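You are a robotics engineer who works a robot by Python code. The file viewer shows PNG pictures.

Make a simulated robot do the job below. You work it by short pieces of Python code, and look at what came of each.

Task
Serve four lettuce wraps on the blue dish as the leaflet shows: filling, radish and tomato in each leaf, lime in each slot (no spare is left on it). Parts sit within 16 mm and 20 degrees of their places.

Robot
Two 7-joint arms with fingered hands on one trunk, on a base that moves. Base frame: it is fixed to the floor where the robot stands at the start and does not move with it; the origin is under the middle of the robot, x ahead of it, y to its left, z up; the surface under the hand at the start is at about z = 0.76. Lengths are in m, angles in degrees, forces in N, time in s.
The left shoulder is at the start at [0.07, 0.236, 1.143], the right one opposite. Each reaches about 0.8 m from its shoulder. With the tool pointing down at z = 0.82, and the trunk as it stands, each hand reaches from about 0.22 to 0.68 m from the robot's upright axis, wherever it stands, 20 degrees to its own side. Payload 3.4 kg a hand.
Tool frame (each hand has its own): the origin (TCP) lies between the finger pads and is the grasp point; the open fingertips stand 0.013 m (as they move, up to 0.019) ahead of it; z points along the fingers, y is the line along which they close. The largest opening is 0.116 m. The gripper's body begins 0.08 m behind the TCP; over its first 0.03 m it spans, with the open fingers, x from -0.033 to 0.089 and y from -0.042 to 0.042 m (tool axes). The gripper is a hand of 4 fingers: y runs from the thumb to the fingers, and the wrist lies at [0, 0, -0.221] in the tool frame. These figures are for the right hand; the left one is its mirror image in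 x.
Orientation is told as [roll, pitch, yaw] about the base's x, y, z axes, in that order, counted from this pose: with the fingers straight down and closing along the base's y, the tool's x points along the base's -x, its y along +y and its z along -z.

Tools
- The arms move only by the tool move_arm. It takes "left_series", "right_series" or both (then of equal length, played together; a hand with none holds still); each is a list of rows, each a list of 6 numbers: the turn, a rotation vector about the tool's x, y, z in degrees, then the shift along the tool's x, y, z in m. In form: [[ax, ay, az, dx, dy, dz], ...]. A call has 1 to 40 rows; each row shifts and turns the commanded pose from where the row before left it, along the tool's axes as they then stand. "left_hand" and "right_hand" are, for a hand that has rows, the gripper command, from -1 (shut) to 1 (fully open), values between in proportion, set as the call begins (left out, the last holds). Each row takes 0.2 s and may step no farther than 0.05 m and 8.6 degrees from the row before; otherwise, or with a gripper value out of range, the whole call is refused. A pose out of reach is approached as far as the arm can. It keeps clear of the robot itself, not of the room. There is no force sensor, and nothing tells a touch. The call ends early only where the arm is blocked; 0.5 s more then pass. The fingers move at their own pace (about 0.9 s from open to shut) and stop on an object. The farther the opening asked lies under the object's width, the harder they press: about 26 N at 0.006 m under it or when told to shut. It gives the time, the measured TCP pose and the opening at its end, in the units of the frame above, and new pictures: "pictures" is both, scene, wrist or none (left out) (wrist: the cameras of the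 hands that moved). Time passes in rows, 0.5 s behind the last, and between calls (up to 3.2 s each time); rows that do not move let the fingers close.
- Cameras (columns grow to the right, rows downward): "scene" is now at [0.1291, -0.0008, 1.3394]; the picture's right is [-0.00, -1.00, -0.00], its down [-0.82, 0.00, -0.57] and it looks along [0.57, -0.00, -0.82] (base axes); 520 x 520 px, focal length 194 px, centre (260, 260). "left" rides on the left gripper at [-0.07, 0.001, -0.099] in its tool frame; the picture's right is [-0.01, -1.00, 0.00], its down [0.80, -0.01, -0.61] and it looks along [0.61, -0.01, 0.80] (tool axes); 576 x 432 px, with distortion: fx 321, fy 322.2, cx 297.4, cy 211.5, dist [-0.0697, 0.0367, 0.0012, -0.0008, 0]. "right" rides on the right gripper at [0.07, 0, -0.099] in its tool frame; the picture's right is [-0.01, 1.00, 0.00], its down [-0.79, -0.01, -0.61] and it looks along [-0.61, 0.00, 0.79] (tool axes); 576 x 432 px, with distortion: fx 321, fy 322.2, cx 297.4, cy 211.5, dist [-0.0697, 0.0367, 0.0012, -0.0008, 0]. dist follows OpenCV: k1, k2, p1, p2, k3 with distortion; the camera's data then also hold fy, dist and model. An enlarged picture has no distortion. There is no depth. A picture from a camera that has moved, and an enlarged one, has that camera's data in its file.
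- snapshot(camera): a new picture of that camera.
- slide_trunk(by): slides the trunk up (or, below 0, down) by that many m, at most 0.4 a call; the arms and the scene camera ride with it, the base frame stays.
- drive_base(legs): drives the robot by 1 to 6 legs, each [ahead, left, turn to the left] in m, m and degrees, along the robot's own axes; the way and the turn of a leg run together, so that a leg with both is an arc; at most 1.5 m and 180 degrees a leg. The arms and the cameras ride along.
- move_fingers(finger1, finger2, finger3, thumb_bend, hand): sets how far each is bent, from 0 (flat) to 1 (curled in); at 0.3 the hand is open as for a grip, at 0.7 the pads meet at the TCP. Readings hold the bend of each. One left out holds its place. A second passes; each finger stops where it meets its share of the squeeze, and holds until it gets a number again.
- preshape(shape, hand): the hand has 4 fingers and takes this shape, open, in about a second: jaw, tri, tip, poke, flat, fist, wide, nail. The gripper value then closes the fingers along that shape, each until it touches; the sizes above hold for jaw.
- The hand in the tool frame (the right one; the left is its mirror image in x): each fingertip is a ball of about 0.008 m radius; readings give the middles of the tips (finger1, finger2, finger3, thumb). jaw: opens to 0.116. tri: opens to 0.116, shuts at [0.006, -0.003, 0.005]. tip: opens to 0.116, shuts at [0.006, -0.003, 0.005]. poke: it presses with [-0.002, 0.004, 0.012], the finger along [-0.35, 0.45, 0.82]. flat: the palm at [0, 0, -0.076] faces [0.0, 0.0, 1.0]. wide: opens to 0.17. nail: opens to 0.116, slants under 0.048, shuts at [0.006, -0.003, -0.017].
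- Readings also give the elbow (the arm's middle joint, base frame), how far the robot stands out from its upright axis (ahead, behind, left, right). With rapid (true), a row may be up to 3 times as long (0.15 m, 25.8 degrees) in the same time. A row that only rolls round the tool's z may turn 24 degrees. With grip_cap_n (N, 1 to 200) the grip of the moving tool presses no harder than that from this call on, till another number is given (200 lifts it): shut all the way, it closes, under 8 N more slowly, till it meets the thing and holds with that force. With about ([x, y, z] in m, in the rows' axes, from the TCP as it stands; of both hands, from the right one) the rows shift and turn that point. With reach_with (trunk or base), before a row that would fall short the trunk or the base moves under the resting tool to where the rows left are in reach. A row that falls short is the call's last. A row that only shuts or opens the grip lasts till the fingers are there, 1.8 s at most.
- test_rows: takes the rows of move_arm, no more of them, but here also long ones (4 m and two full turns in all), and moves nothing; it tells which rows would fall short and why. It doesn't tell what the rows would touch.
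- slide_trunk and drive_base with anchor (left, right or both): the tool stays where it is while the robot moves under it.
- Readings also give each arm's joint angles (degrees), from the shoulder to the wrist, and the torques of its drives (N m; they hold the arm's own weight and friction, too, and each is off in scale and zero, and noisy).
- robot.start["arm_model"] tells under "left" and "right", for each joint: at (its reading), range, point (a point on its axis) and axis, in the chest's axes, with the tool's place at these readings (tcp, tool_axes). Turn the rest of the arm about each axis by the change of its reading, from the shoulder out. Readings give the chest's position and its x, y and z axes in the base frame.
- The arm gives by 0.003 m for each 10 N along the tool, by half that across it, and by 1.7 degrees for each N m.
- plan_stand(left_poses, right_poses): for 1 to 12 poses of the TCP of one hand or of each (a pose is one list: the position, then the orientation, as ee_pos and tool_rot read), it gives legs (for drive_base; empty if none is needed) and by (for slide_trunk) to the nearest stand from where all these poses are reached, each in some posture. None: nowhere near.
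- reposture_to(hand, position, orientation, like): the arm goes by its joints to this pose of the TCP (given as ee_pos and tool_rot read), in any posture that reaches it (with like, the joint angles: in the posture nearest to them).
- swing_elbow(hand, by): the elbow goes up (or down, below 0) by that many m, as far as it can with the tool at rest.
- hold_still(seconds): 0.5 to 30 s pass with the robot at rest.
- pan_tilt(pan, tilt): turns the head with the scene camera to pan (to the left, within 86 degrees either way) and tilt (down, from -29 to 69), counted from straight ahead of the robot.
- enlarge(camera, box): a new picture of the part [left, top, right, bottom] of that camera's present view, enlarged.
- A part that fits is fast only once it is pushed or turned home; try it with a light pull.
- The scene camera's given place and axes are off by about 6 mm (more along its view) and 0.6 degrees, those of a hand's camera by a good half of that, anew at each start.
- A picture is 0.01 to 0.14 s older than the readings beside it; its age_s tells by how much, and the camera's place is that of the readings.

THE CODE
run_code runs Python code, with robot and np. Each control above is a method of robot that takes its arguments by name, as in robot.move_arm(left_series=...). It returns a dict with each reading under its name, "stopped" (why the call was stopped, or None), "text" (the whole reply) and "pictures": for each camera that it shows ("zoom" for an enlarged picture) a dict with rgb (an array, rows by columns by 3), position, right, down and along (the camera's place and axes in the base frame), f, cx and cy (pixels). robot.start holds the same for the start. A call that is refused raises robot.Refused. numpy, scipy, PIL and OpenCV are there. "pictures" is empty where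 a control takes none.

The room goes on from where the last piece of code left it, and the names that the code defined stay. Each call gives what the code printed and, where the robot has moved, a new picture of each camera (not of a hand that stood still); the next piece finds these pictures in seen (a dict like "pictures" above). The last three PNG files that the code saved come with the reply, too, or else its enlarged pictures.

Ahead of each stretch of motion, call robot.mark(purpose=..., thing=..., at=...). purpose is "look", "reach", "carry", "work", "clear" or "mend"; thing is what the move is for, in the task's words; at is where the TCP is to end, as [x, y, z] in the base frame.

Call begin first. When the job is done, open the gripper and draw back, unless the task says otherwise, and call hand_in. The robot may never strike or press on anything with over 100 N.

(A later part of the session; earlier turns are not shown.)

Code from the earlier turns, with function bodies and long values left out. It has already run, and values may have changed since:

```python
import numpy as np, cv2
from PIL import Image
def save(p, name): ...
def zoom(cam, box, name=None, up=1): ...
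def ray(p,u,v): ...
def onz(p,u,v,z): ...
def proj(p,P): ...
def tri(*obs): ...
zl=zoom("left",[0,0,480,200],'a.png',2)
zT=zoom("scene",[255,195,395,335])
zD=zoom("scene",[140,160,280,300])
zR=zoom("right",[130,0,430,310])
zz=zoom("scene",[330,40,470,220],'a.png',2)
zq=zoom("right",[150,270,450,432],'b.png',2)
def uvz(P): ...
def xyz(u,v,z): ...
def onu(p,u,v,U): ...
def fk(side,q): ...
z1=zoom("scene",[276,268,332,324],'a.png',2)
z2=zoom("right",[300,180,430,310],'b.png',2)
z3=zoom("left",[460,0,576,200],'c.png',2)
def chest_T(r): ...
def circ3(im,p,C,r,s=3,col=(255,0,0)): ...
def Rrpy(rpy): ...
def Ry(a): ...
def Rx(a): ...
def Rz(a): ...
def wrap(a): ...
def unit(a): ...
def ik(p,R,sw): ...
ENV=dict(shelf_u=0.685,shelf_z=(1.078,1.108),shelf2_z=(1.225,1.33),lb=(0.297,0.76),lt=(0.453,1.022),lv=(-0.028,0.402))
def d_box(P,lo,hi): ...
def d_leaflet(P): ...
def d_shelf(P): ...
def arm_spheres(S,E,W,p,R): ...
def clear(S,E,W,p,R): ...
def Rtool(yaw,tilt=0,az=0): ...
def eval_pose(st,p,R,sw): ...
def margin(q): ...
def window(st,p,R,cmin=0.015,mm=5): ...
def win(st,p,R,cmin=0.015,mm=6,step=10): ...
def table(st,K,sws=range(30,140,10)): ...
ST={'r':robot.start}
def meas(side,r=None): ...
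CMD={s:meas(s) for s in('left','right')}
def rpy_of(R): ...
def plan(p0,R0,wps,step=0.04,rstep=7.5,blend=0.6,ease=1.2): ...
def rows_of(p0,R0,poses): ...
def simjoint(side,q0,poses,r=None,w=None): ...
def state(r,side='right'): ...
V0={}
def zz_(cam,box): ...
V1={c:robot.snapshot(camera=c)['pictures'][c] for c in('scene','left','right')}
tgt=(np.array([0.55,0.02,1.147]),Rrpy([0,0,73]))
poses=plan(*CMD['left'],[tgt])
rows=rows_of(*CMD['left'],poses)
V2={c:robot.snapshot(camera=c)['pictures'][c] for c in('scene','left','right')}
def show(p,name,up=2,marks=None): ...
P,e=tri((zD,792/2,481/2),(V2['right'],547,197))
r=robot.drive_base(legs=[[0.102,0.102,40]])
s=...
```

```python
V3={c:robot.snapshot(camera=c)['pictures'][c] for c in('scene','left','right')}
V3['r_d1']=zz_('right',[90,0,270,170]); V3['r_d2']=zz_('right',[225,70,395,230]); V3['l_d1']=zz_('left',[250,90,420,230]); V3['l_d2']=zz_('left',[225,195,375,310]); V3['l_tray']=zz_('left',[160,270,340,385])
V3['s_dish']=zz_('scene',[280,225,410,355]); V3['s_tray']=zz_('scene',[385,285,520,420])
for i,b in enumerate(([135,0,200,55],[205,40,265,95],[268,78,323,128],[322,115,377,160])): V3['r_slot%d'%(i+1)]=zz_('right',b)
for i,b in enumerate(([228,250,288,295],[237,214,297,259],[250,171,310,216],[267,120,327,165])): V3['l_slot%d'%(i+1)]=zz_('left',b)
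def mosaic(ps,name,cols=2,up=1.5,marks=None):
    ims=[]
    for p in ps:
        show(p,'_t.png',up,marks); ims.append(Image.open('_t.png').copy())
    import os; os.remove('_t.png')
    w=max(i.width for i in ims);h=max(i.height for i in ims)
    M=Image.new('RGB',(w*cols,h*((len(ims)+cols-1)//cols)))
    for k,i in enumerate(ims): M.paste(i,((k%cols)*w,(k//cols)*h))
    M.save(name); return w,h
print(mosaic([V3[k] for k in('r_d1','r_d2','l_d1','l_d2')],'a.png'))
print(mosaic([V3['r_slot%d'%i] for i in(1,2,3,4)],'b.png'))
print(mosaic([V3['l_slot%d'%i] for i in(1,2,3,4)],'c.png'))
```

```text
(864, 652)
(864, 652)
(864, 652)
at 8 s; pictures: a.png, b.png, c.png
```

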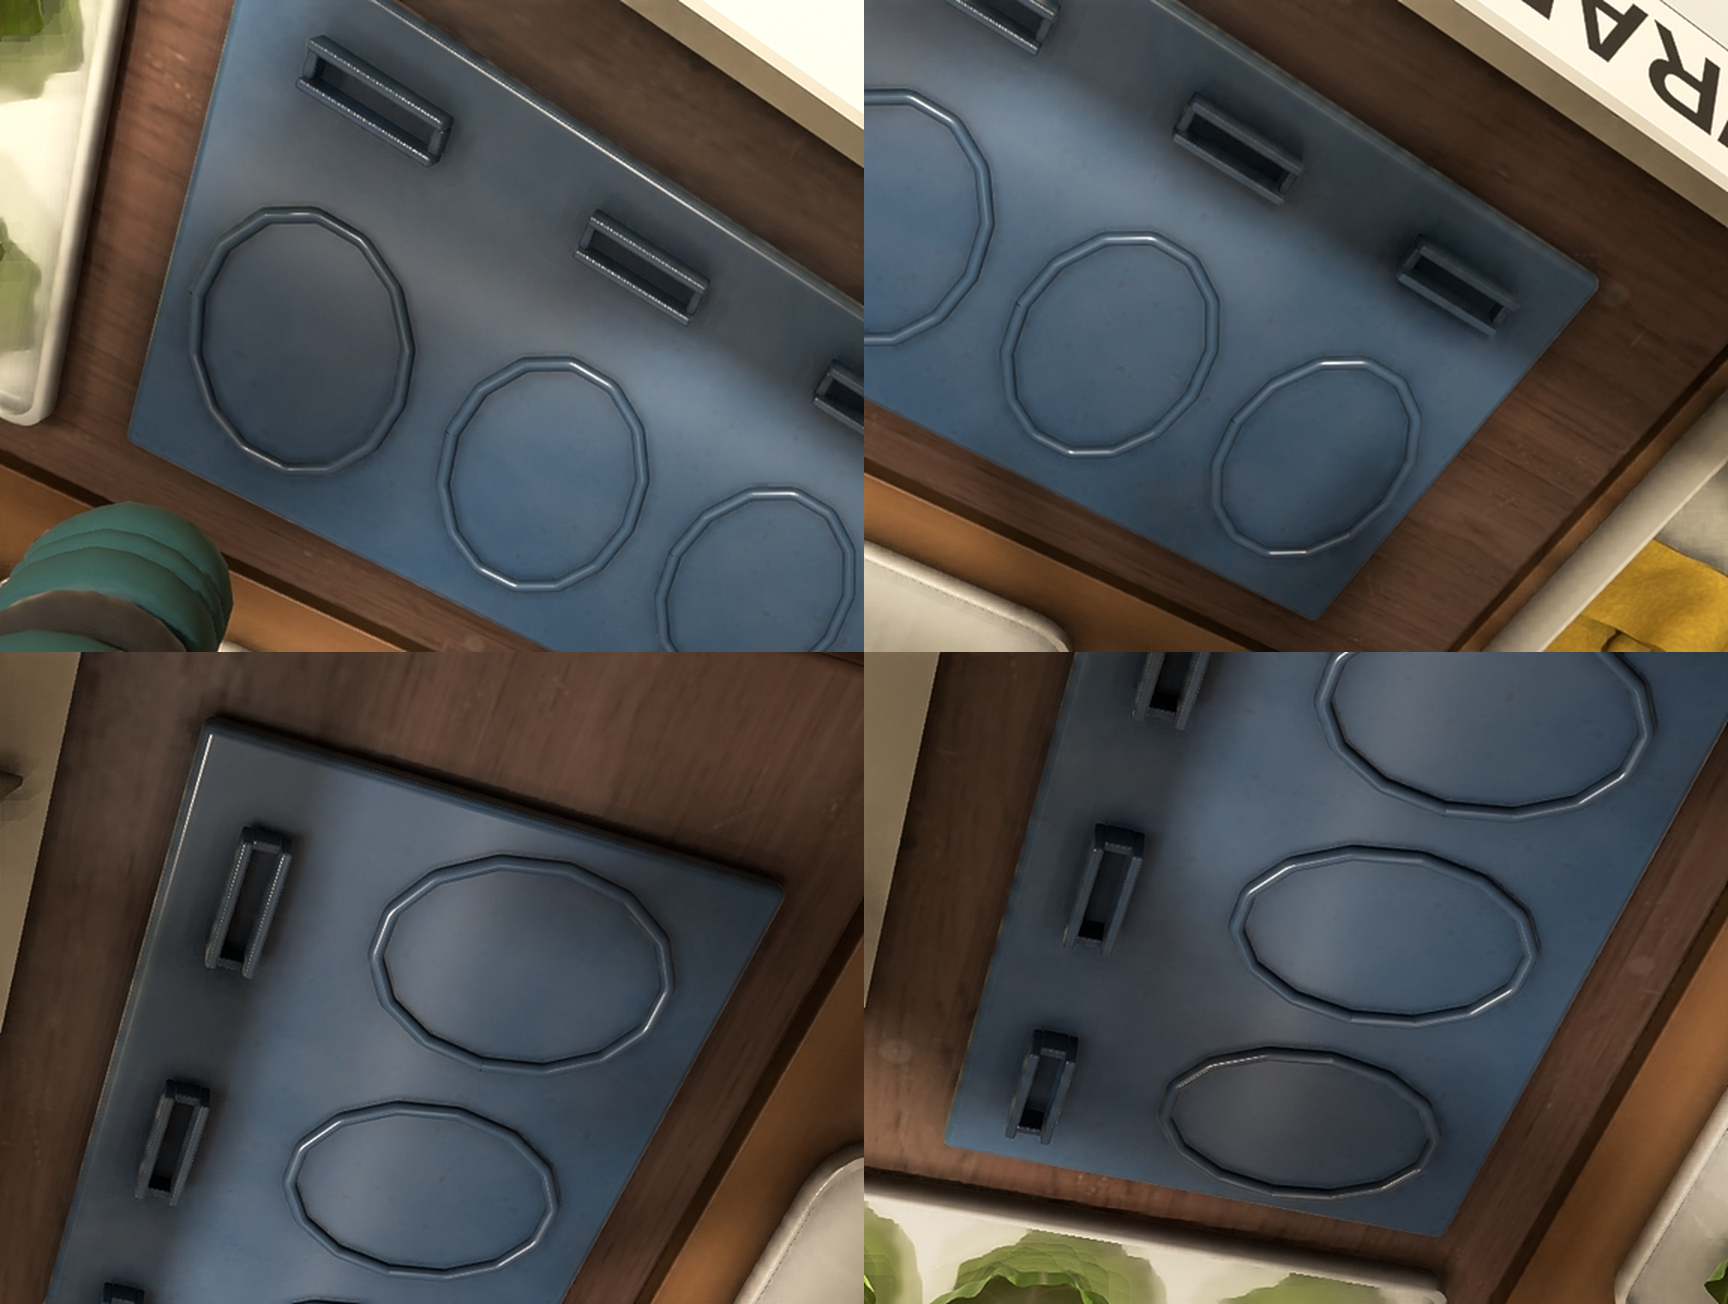

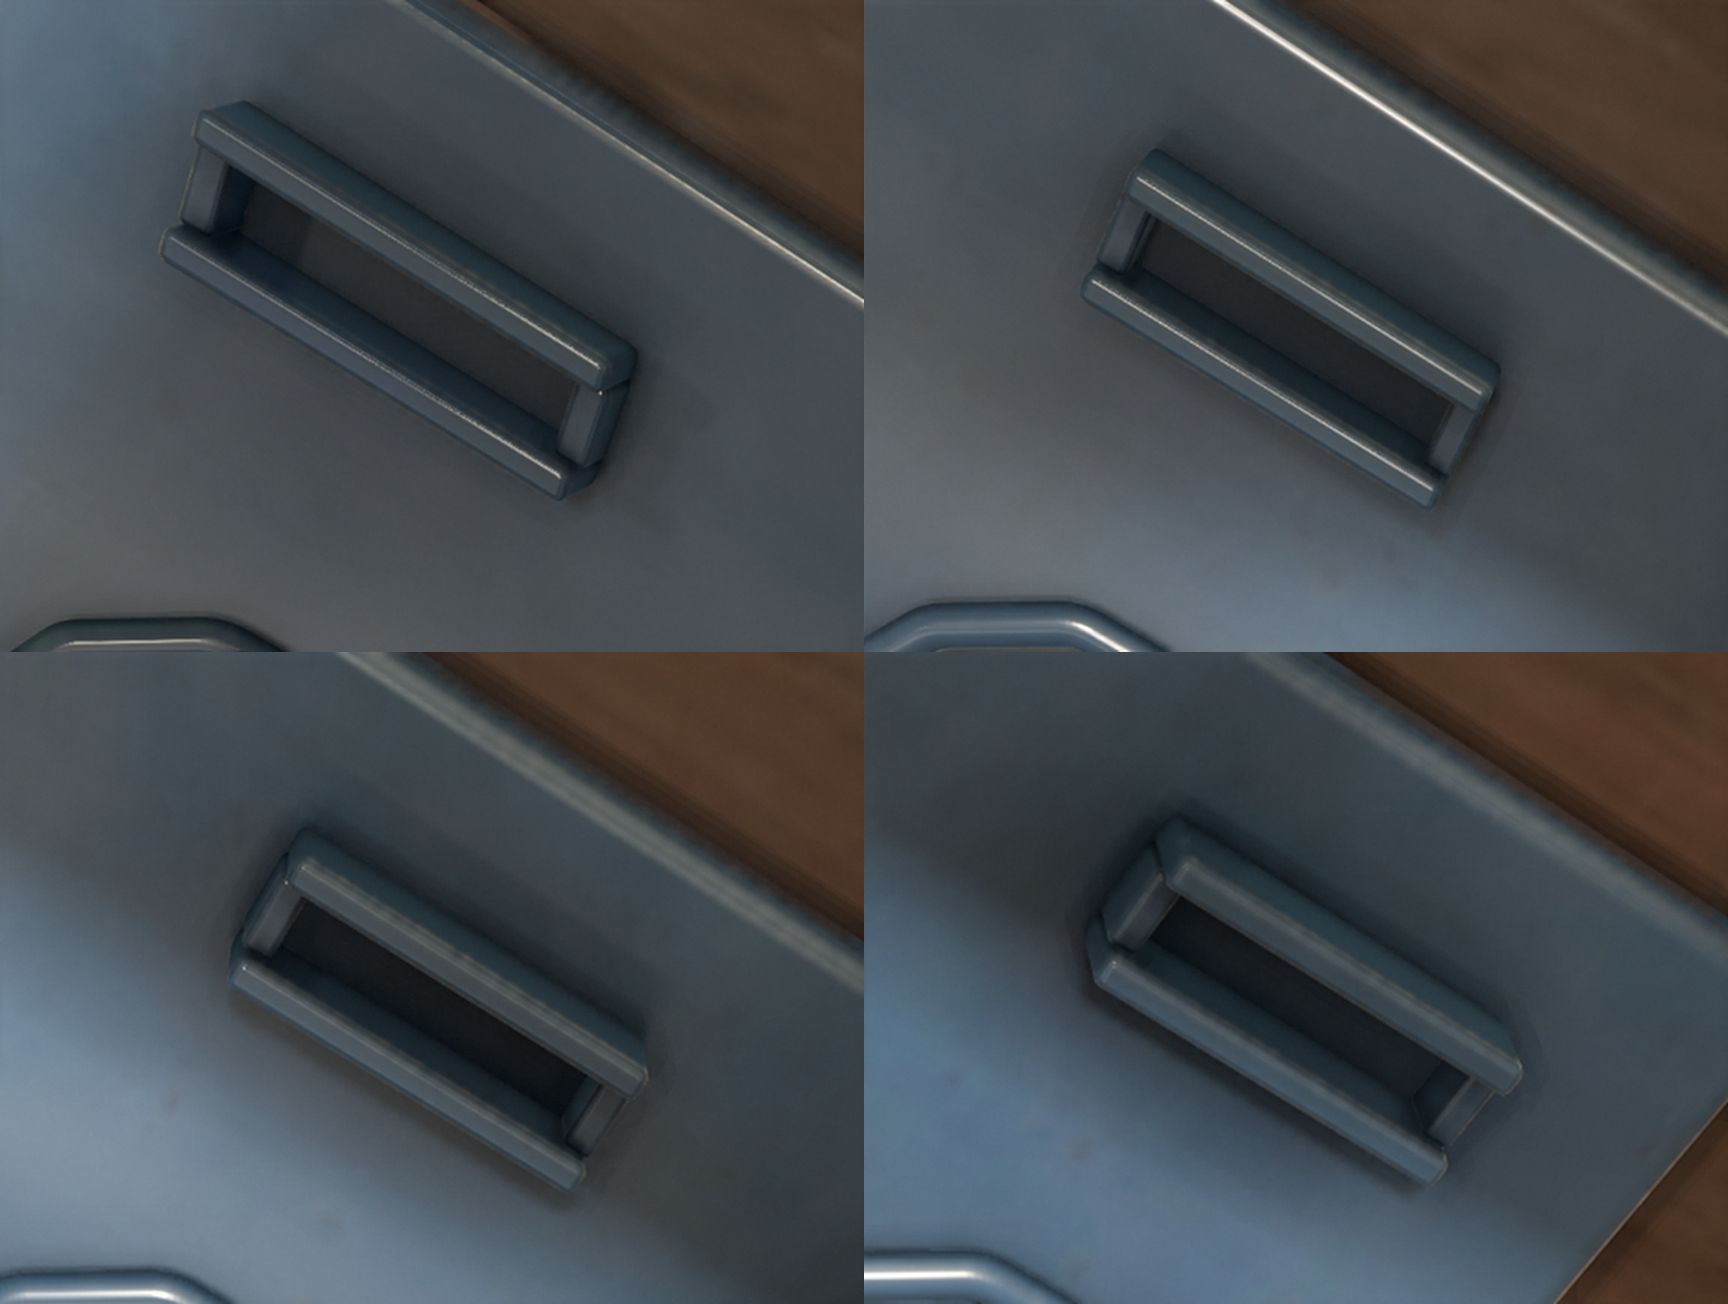

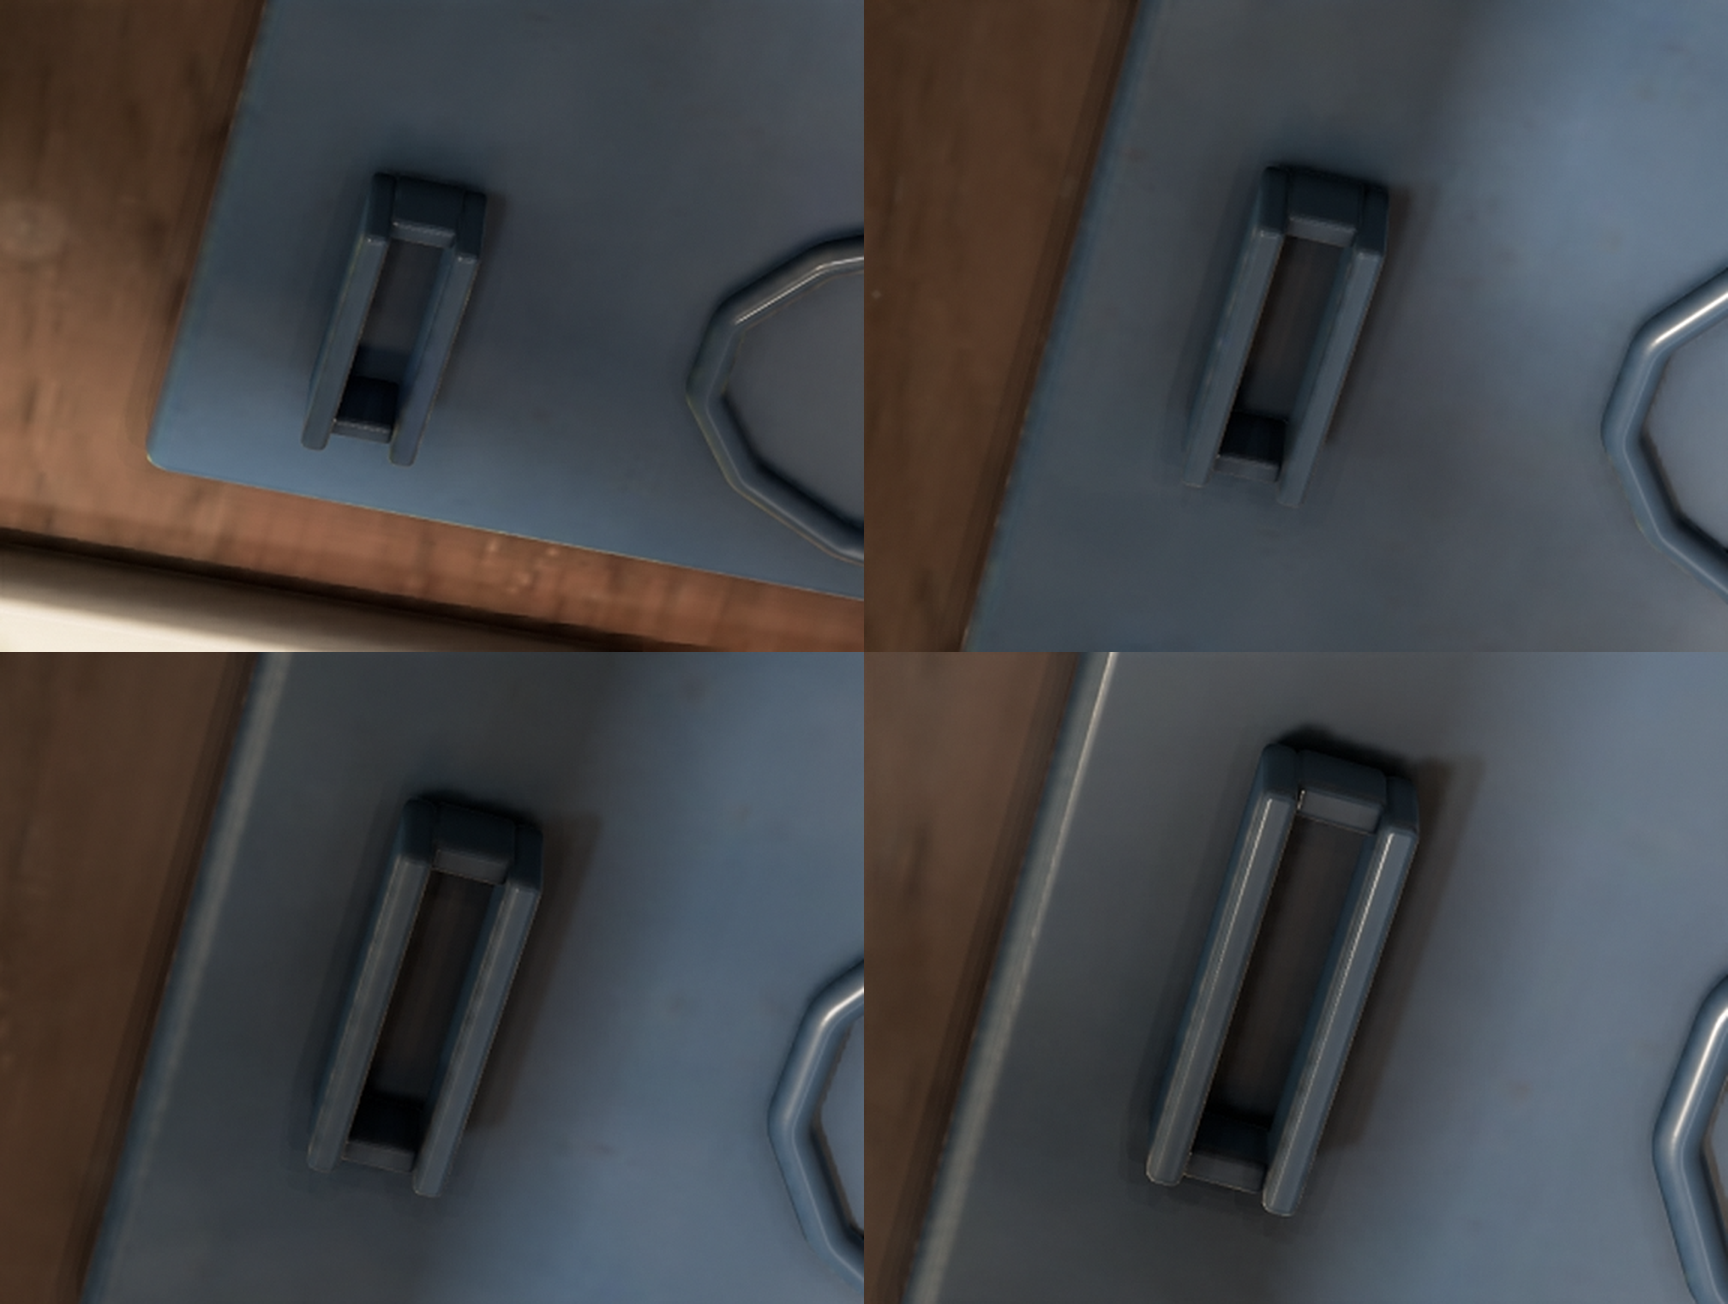

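```python
VIEWS={}  # name -> (picture, camera, station)
def reg(name,p,cam,st): VIEWS[name]=(p,cam,st)
for n,p,c in (('zT',zT,'scene'),('zD',zD,'scene'),('zR',zR,'right'),('zl',zl,'left'),('z1',z1,'scene'),('z2',z2,'right'),('z3',z3,'left'),('zq',zq,'right')): reg(n,p,c,0)
for i,V in enumerate((V0,V1,V2,V3)):
    for k,p in V.items(): reg('%d%s'%(i,k),p,{'s':'scene','r':'right','l':'left'}[k[0]],i)
OBS=[]  # (view, point, u, v, sigma_px)
def ob(view,pt,u,v,up=1,off=(0,0),s=1.5): OBS.append((view,pt,(u-off[0])/up,(v-off[1])/up,s))
offs=[(0,0),(864,0),(0,652),(864,652)]
rs=[[(198,126),(606,376),(164,244),(567,486)],[(1133,182),(1487,400),(1088,284),(1435,494)],[(292,868),(642,1086),(236,972),(580,1180)],[(1175,872),(1517,1083),(1102,970),(1441,1174)]]
ls=[[(313,448),(374,238),(402,464),(466,255)],[(1193,486),(1268,232),(1290,505),(1365,253)],[(320,1170),(412,860),(426,1195),(523,888)],[(1164,1184),(1278,793),(1278,1215),(1403,830)]]
for i in range(4):
    for j,n in enumerate(('fr','fl','br','bl')):
        ob('3r_slot%d'%(i+1),'slot%d%s'%(i+1,n),*rs[i][j],1.5,offs[i],2.5); ob('3l_slot%d'%(i+1),'slot%d%s'%(i+1,n),*ls[i][j],1.5,offs[i],2.5)
ob('3r_d1','seam1',196,293,1.5); ob('3r_d1','seam2',451,433,1.5); ob('3r_d1','seam3',676,556,1.5); ob('3r_d2','seam3',1021,305,1.5,offs[1]); ob('3r_d2','seam4',1237,424,1.5,offs[1])
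ob('3l_d1','seam4',481,1065,1.5,offs[2]); ob('3l_d2','seam3',1446,810,1.5,offs[3])
ob('3r_d1','dishbr',129,440,1.5,s=2); ob('3r_d2','dishfl',1598,285,1.5,offs[1],2); ob('3r_d2','dishbl',1312,621,1.5,offs[1],2)
ob('3l_d1','dishfl',205,730,1.5,offs[2],2); ob('3l_d1','dishbl',784,895,1.5,offs[2],2); ob('3l_d2','dishfr',945,1143,1.5,offs[3],2); ob('3l_d2','dishbr',1445,1237,1.5,offs[3],2)
ob('2s_dish','dishbl',105,370,2); ob('2s_dish','dishbr',906,306,2); ob('2s_dish','dishfr',948,637,2); ob('zD','dishbl',97,498,2); ob('zD','dishbr',848,442,2); ob('zD','dishfr',888,739,2)
ob('2l_b','dishfr',189,221,2); ob('zl','dishfl',103,274,2,s=2); ob('zl','dishfr',1071,155,2,s=2)
ob('z3','foot',296,414,2); ob('zl','foot',956,263,2); ob('2l_b','foot',47,161,2); ob('1l_dish','foot',459,126); ob('1r_tray','foot',539,207)
for i,(a,b,c) in enumerate((((655,720),(481,280),(555,632)),((599,583),(515,425),(708,580)),((545,457),(548,549),(874,516)),((500,347),(573,651),(1046,455)))):
    ob('zT','green%d'%(i+1),*a,2,s=1); ob('zR','green%d'%(i+1),*b,2,s=1); ob('2l_a','green%d'%(i+1),*c,2,s=1)
# automatic: limes, radishes, tomatoes
INIT={'rad1':(317,270),'rad2':(356,377),'rad3':(390,470),'rad4':(418,551),'limeNL':(613,729),'limeNR':(502,740),'limeFL':(645,789),'limeFR':(540,799),'tomNR':(427,631),'tomNL':(496,622),'tomFR':(449,688),'tomFL':(514,680)}
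P0={k:onz(zR,u/2,v/2,0.768) for k,(u,v) in INIT.items()}
def detect(p,P,kind):
    q=proj(p,P)[0]; depth=(P-p['position'])@p['along']
    if depth<0.03: return None
    R_={'lim':0.024,'rad':0.014,'tom':0.010}[kind]*p['f']/depth
    H,W_=p['rgb'].shape[:2]
    if not(R_*1.2<q[0]<W_-R_*1.2 and R_*1.2<q[1]<H-R_*1.2): return None
    im=p['rgb'].astype(float); r_,g,b=im[...,0],im[...,1],im[...,2]
    if kind=='lim': m=(g-b>55)&(r_>0.72*g)&(g>140)&(r_<1.02*g)
    else: m=(r_-g>45)&(r_-b>35)&(g<b+25)
    m=cv2.morphologyEx(m.astype(np.uint8),cv2.MORPH_CLOSE,np.ones((3,3) if kind!='rad' else (5,5),np.uint8))
    yy,xx=np.nonzero(m); c=q.copy()
    for it in range(4):
        k=np.hypot(xx-c[0],yy-c[1])<R_*1.35
        if k.sum()<15: return None
        h=cv2.convexHull(np.stack([xx[k],yy[k]],1).astype(np.int32)); M=cv2.moments(h)
        if M['m00']<=0: return None
        c=np.array([M['m10'],M['m01']])/M['m00']
    return c+0.5,h
DET={}
for n in ('zT','zR','zq','0s_far','0s_right','0r_near','0r_far','1s_tray','1r_tray','2l_a','2l_b','2s_tray','3s_tray','3l_tray'):
    p=VIEWS[n][0]; DET[n]={}
    for k,P in P0.items():
        d=detect(p,P,k[:3])
        if d is not None: DET[n][k]=d
def detshow(names,fn):
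    M=Image.new('RGB',(576*3,520*((len(names)+2)//3)))
    for i,n in enumerate(names):
        im=np.ascontiguousarray(VIEWS[n][0]['rgb']).copy()
        for k,(c,h) in DET[n].items(): cv2.polylines(im,[h],True,(0,0,255),1); cv2.circle(im,tuple(int(x) for x in c),1,(255,0,255),-1)
        cv2.putText(im,n,(5,25),0,0.9,(0,0,255),2); M.paste(Image.fromarray(im),((i%3)*576,(i//3)*520))
    M.save(fn)
N=list(DET); detshow(N[:6],'a.png'); detshow(N[6:12],'b.png'); detshow(N[12:],'c.png')
```

```text
at 8 s; pictures: a.png, b.png, c.png
```

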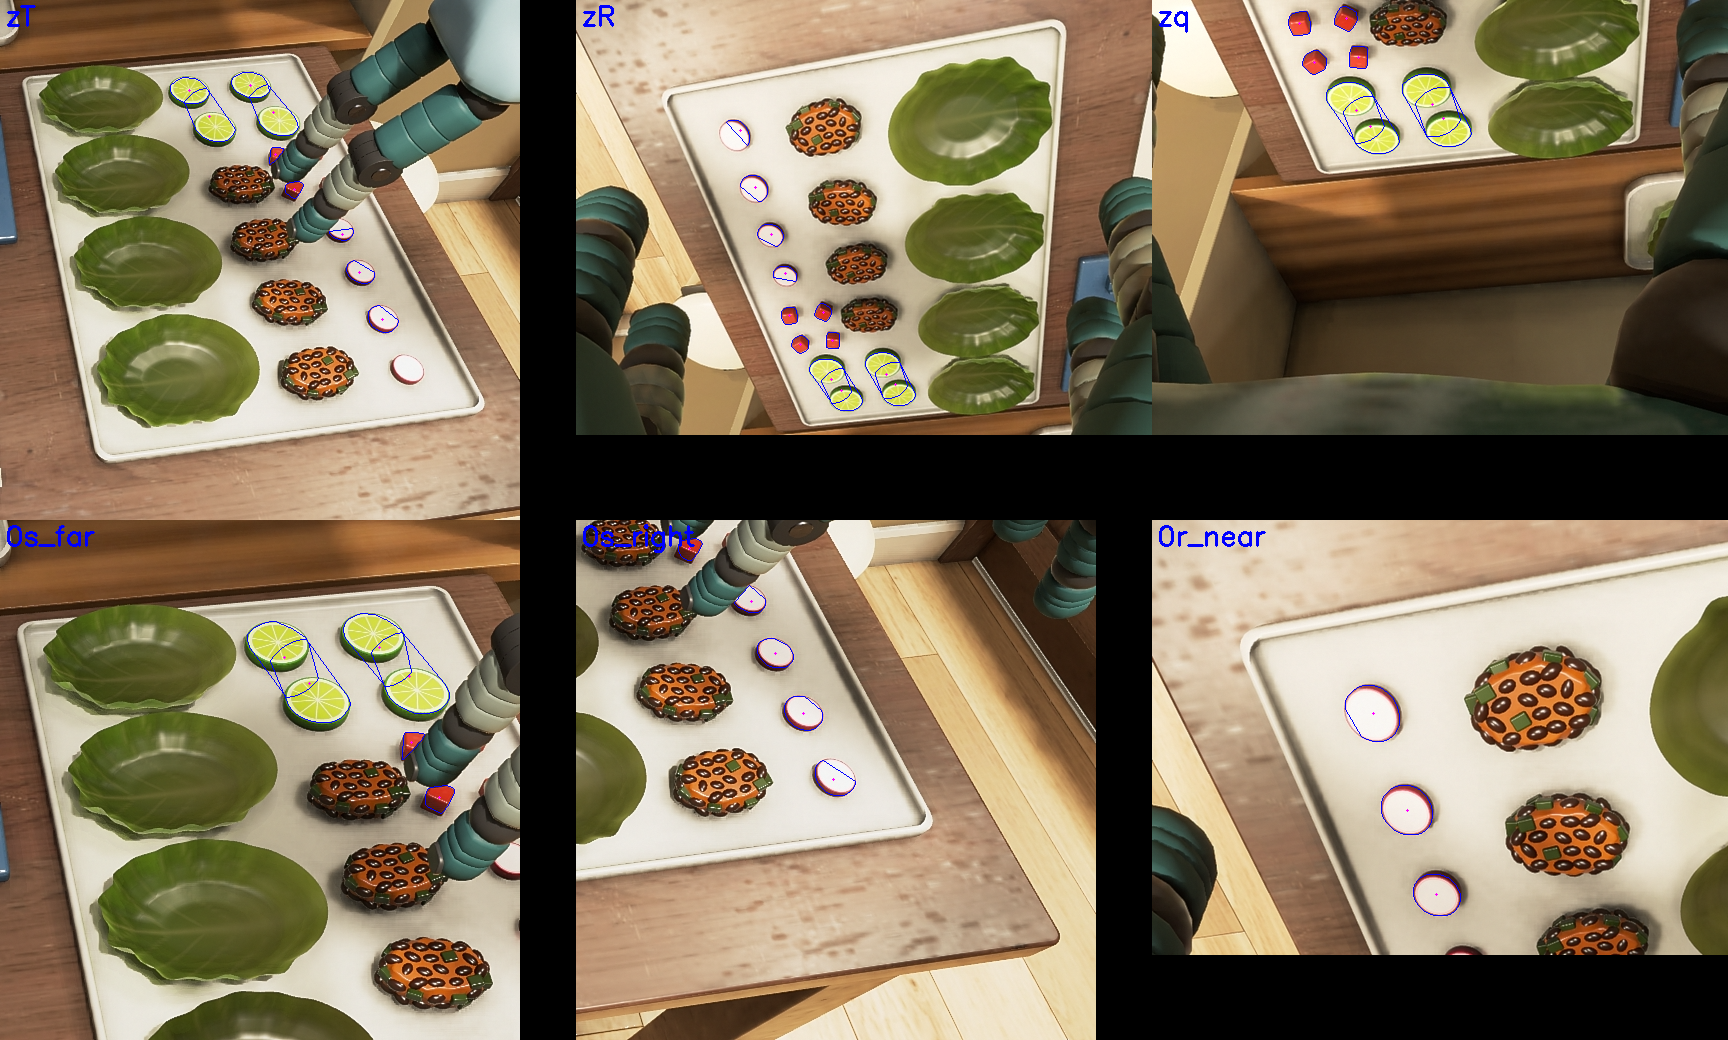

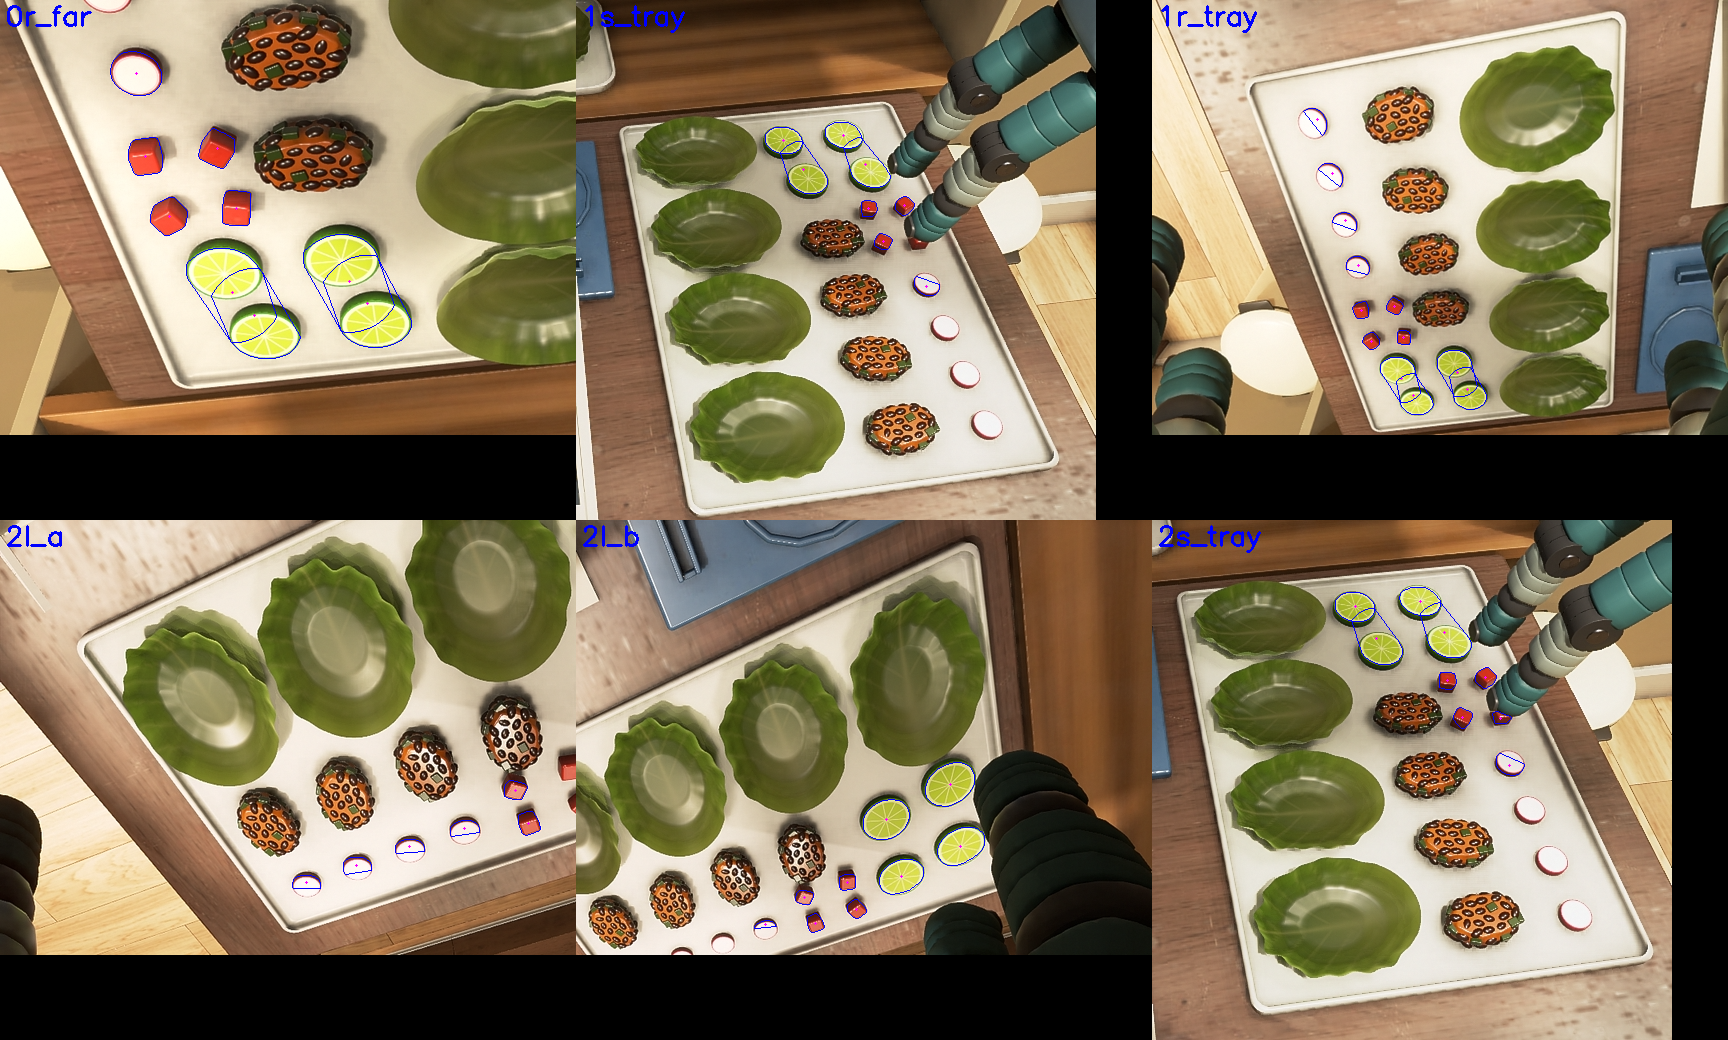

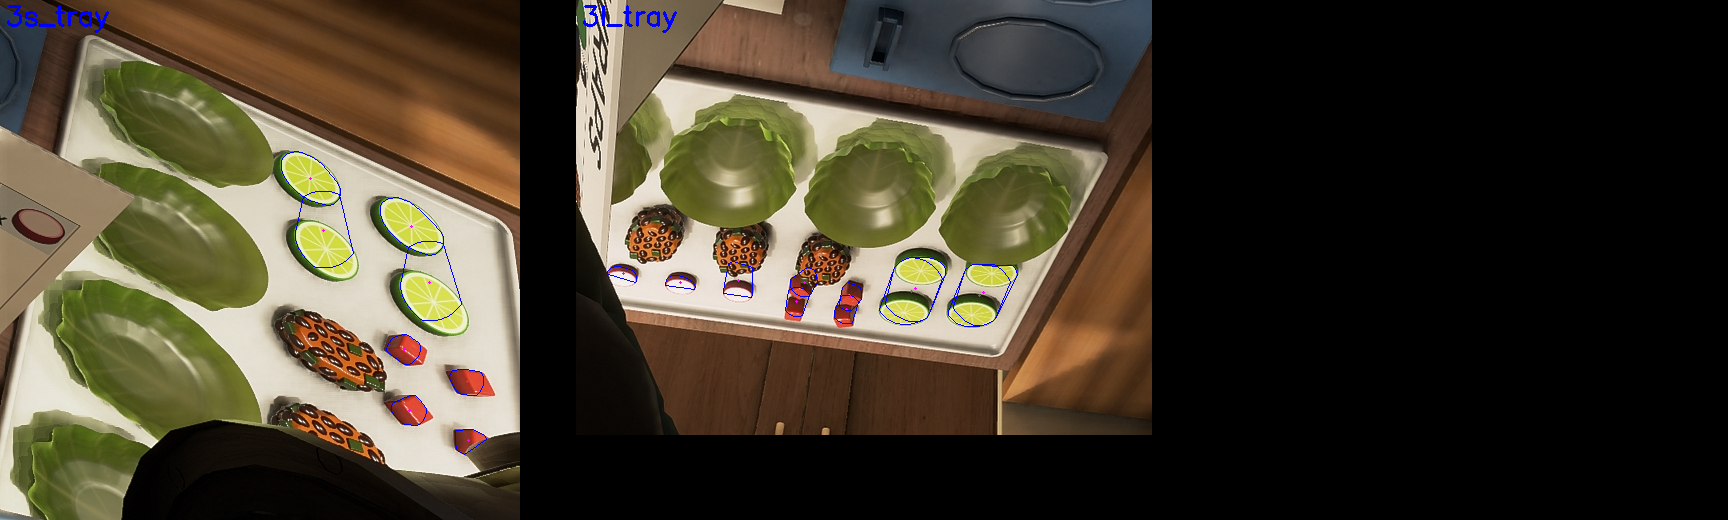

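```python
def detect(p,P,kind,tol=1.0):
    q=proj(p,P)[0]; depth=(P-p['position'])@p['along']
    if depth<0.03: return None
    R_={'lim':0.02,'rad':0.012,'tom':0.009}[kind]*p['f']/depth
    H,W_=p['rgb'].shape[:2]
    if not(R_<q[0]<W_-R_ and R_<q[1]<H-R_): return None
    im=cv2.GaussianBlur(p['rgb'].astype(np.float32),(0,0),0.7); r_,g,b=im[...,0],im[...,1],im[...,2]
    if kind=='lim': m=(g-b>50)&(r_>0.8*g)&(g>140)&(r_<1.03*g)
    elif kind=='tom': m=(r_-g>50)&(r_-b>45)&(g<b+22)
    else:
        x0,y0=int(q[0]),int(q[1]); w=int(R_*2.2); sl=(slice(max(0,y0-w),y0+w),slice(max(0,x0-w),x0+w))
        k=b-g; bg=np.median(k[sl]); m=(k>bg+4)&(g>0.85*np.median(g[sl]))
    m=cv2.morphologyEx(m.astype(np.uint8),cv2.MORPH_CLOSE,np.ones((3,3),np.uint8))
    if kind=='rad': m=cv2.morphologyEx(m,cv2.MORPH_OPEN,np.ones((5,5),np.uint8))
    n,lab,stt,cen=cv2.connectedComponentsWithStats(m)
    best=[(np.hypot(*(cen[i]-q)),i) for i in range(1,n) if stt[i,4]>0.6*R_**2 and stt[i,4]<9*R_**2]
    if not best or min(best)[0]>R_*tol: return None
    yy,xx=np.nonzero(lab==min(best)[1]); h=cv2.convexHull(np.stack([xx,yy],1).astype(np.int32)); M=cv2.moments(h)
    return np.array([M['m10'],M['m01']])/M['m00']+0.5,h
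DET={}
for n in ('zT','zR','zq','0s_far','0s_right','0r_near','0r_far','1s_tray','1r_tray','2l_a','2l_b','2s_tray','3s_tray','3l_tray'):
    p=VIEWS[n][0]; DET[n]={}
    for k,P in P0.items():
        d=detect(p,P,k[:3],1.3)
        if d is not None: DET[n][k]=d
N=list(DET); detshow(N[:6],'a.png'); detshow(N[6:12],'b.png'); detshow(N[12:],'c.png')
```

```text
at 8 s; pictures: a.png, b.png, c.png
```

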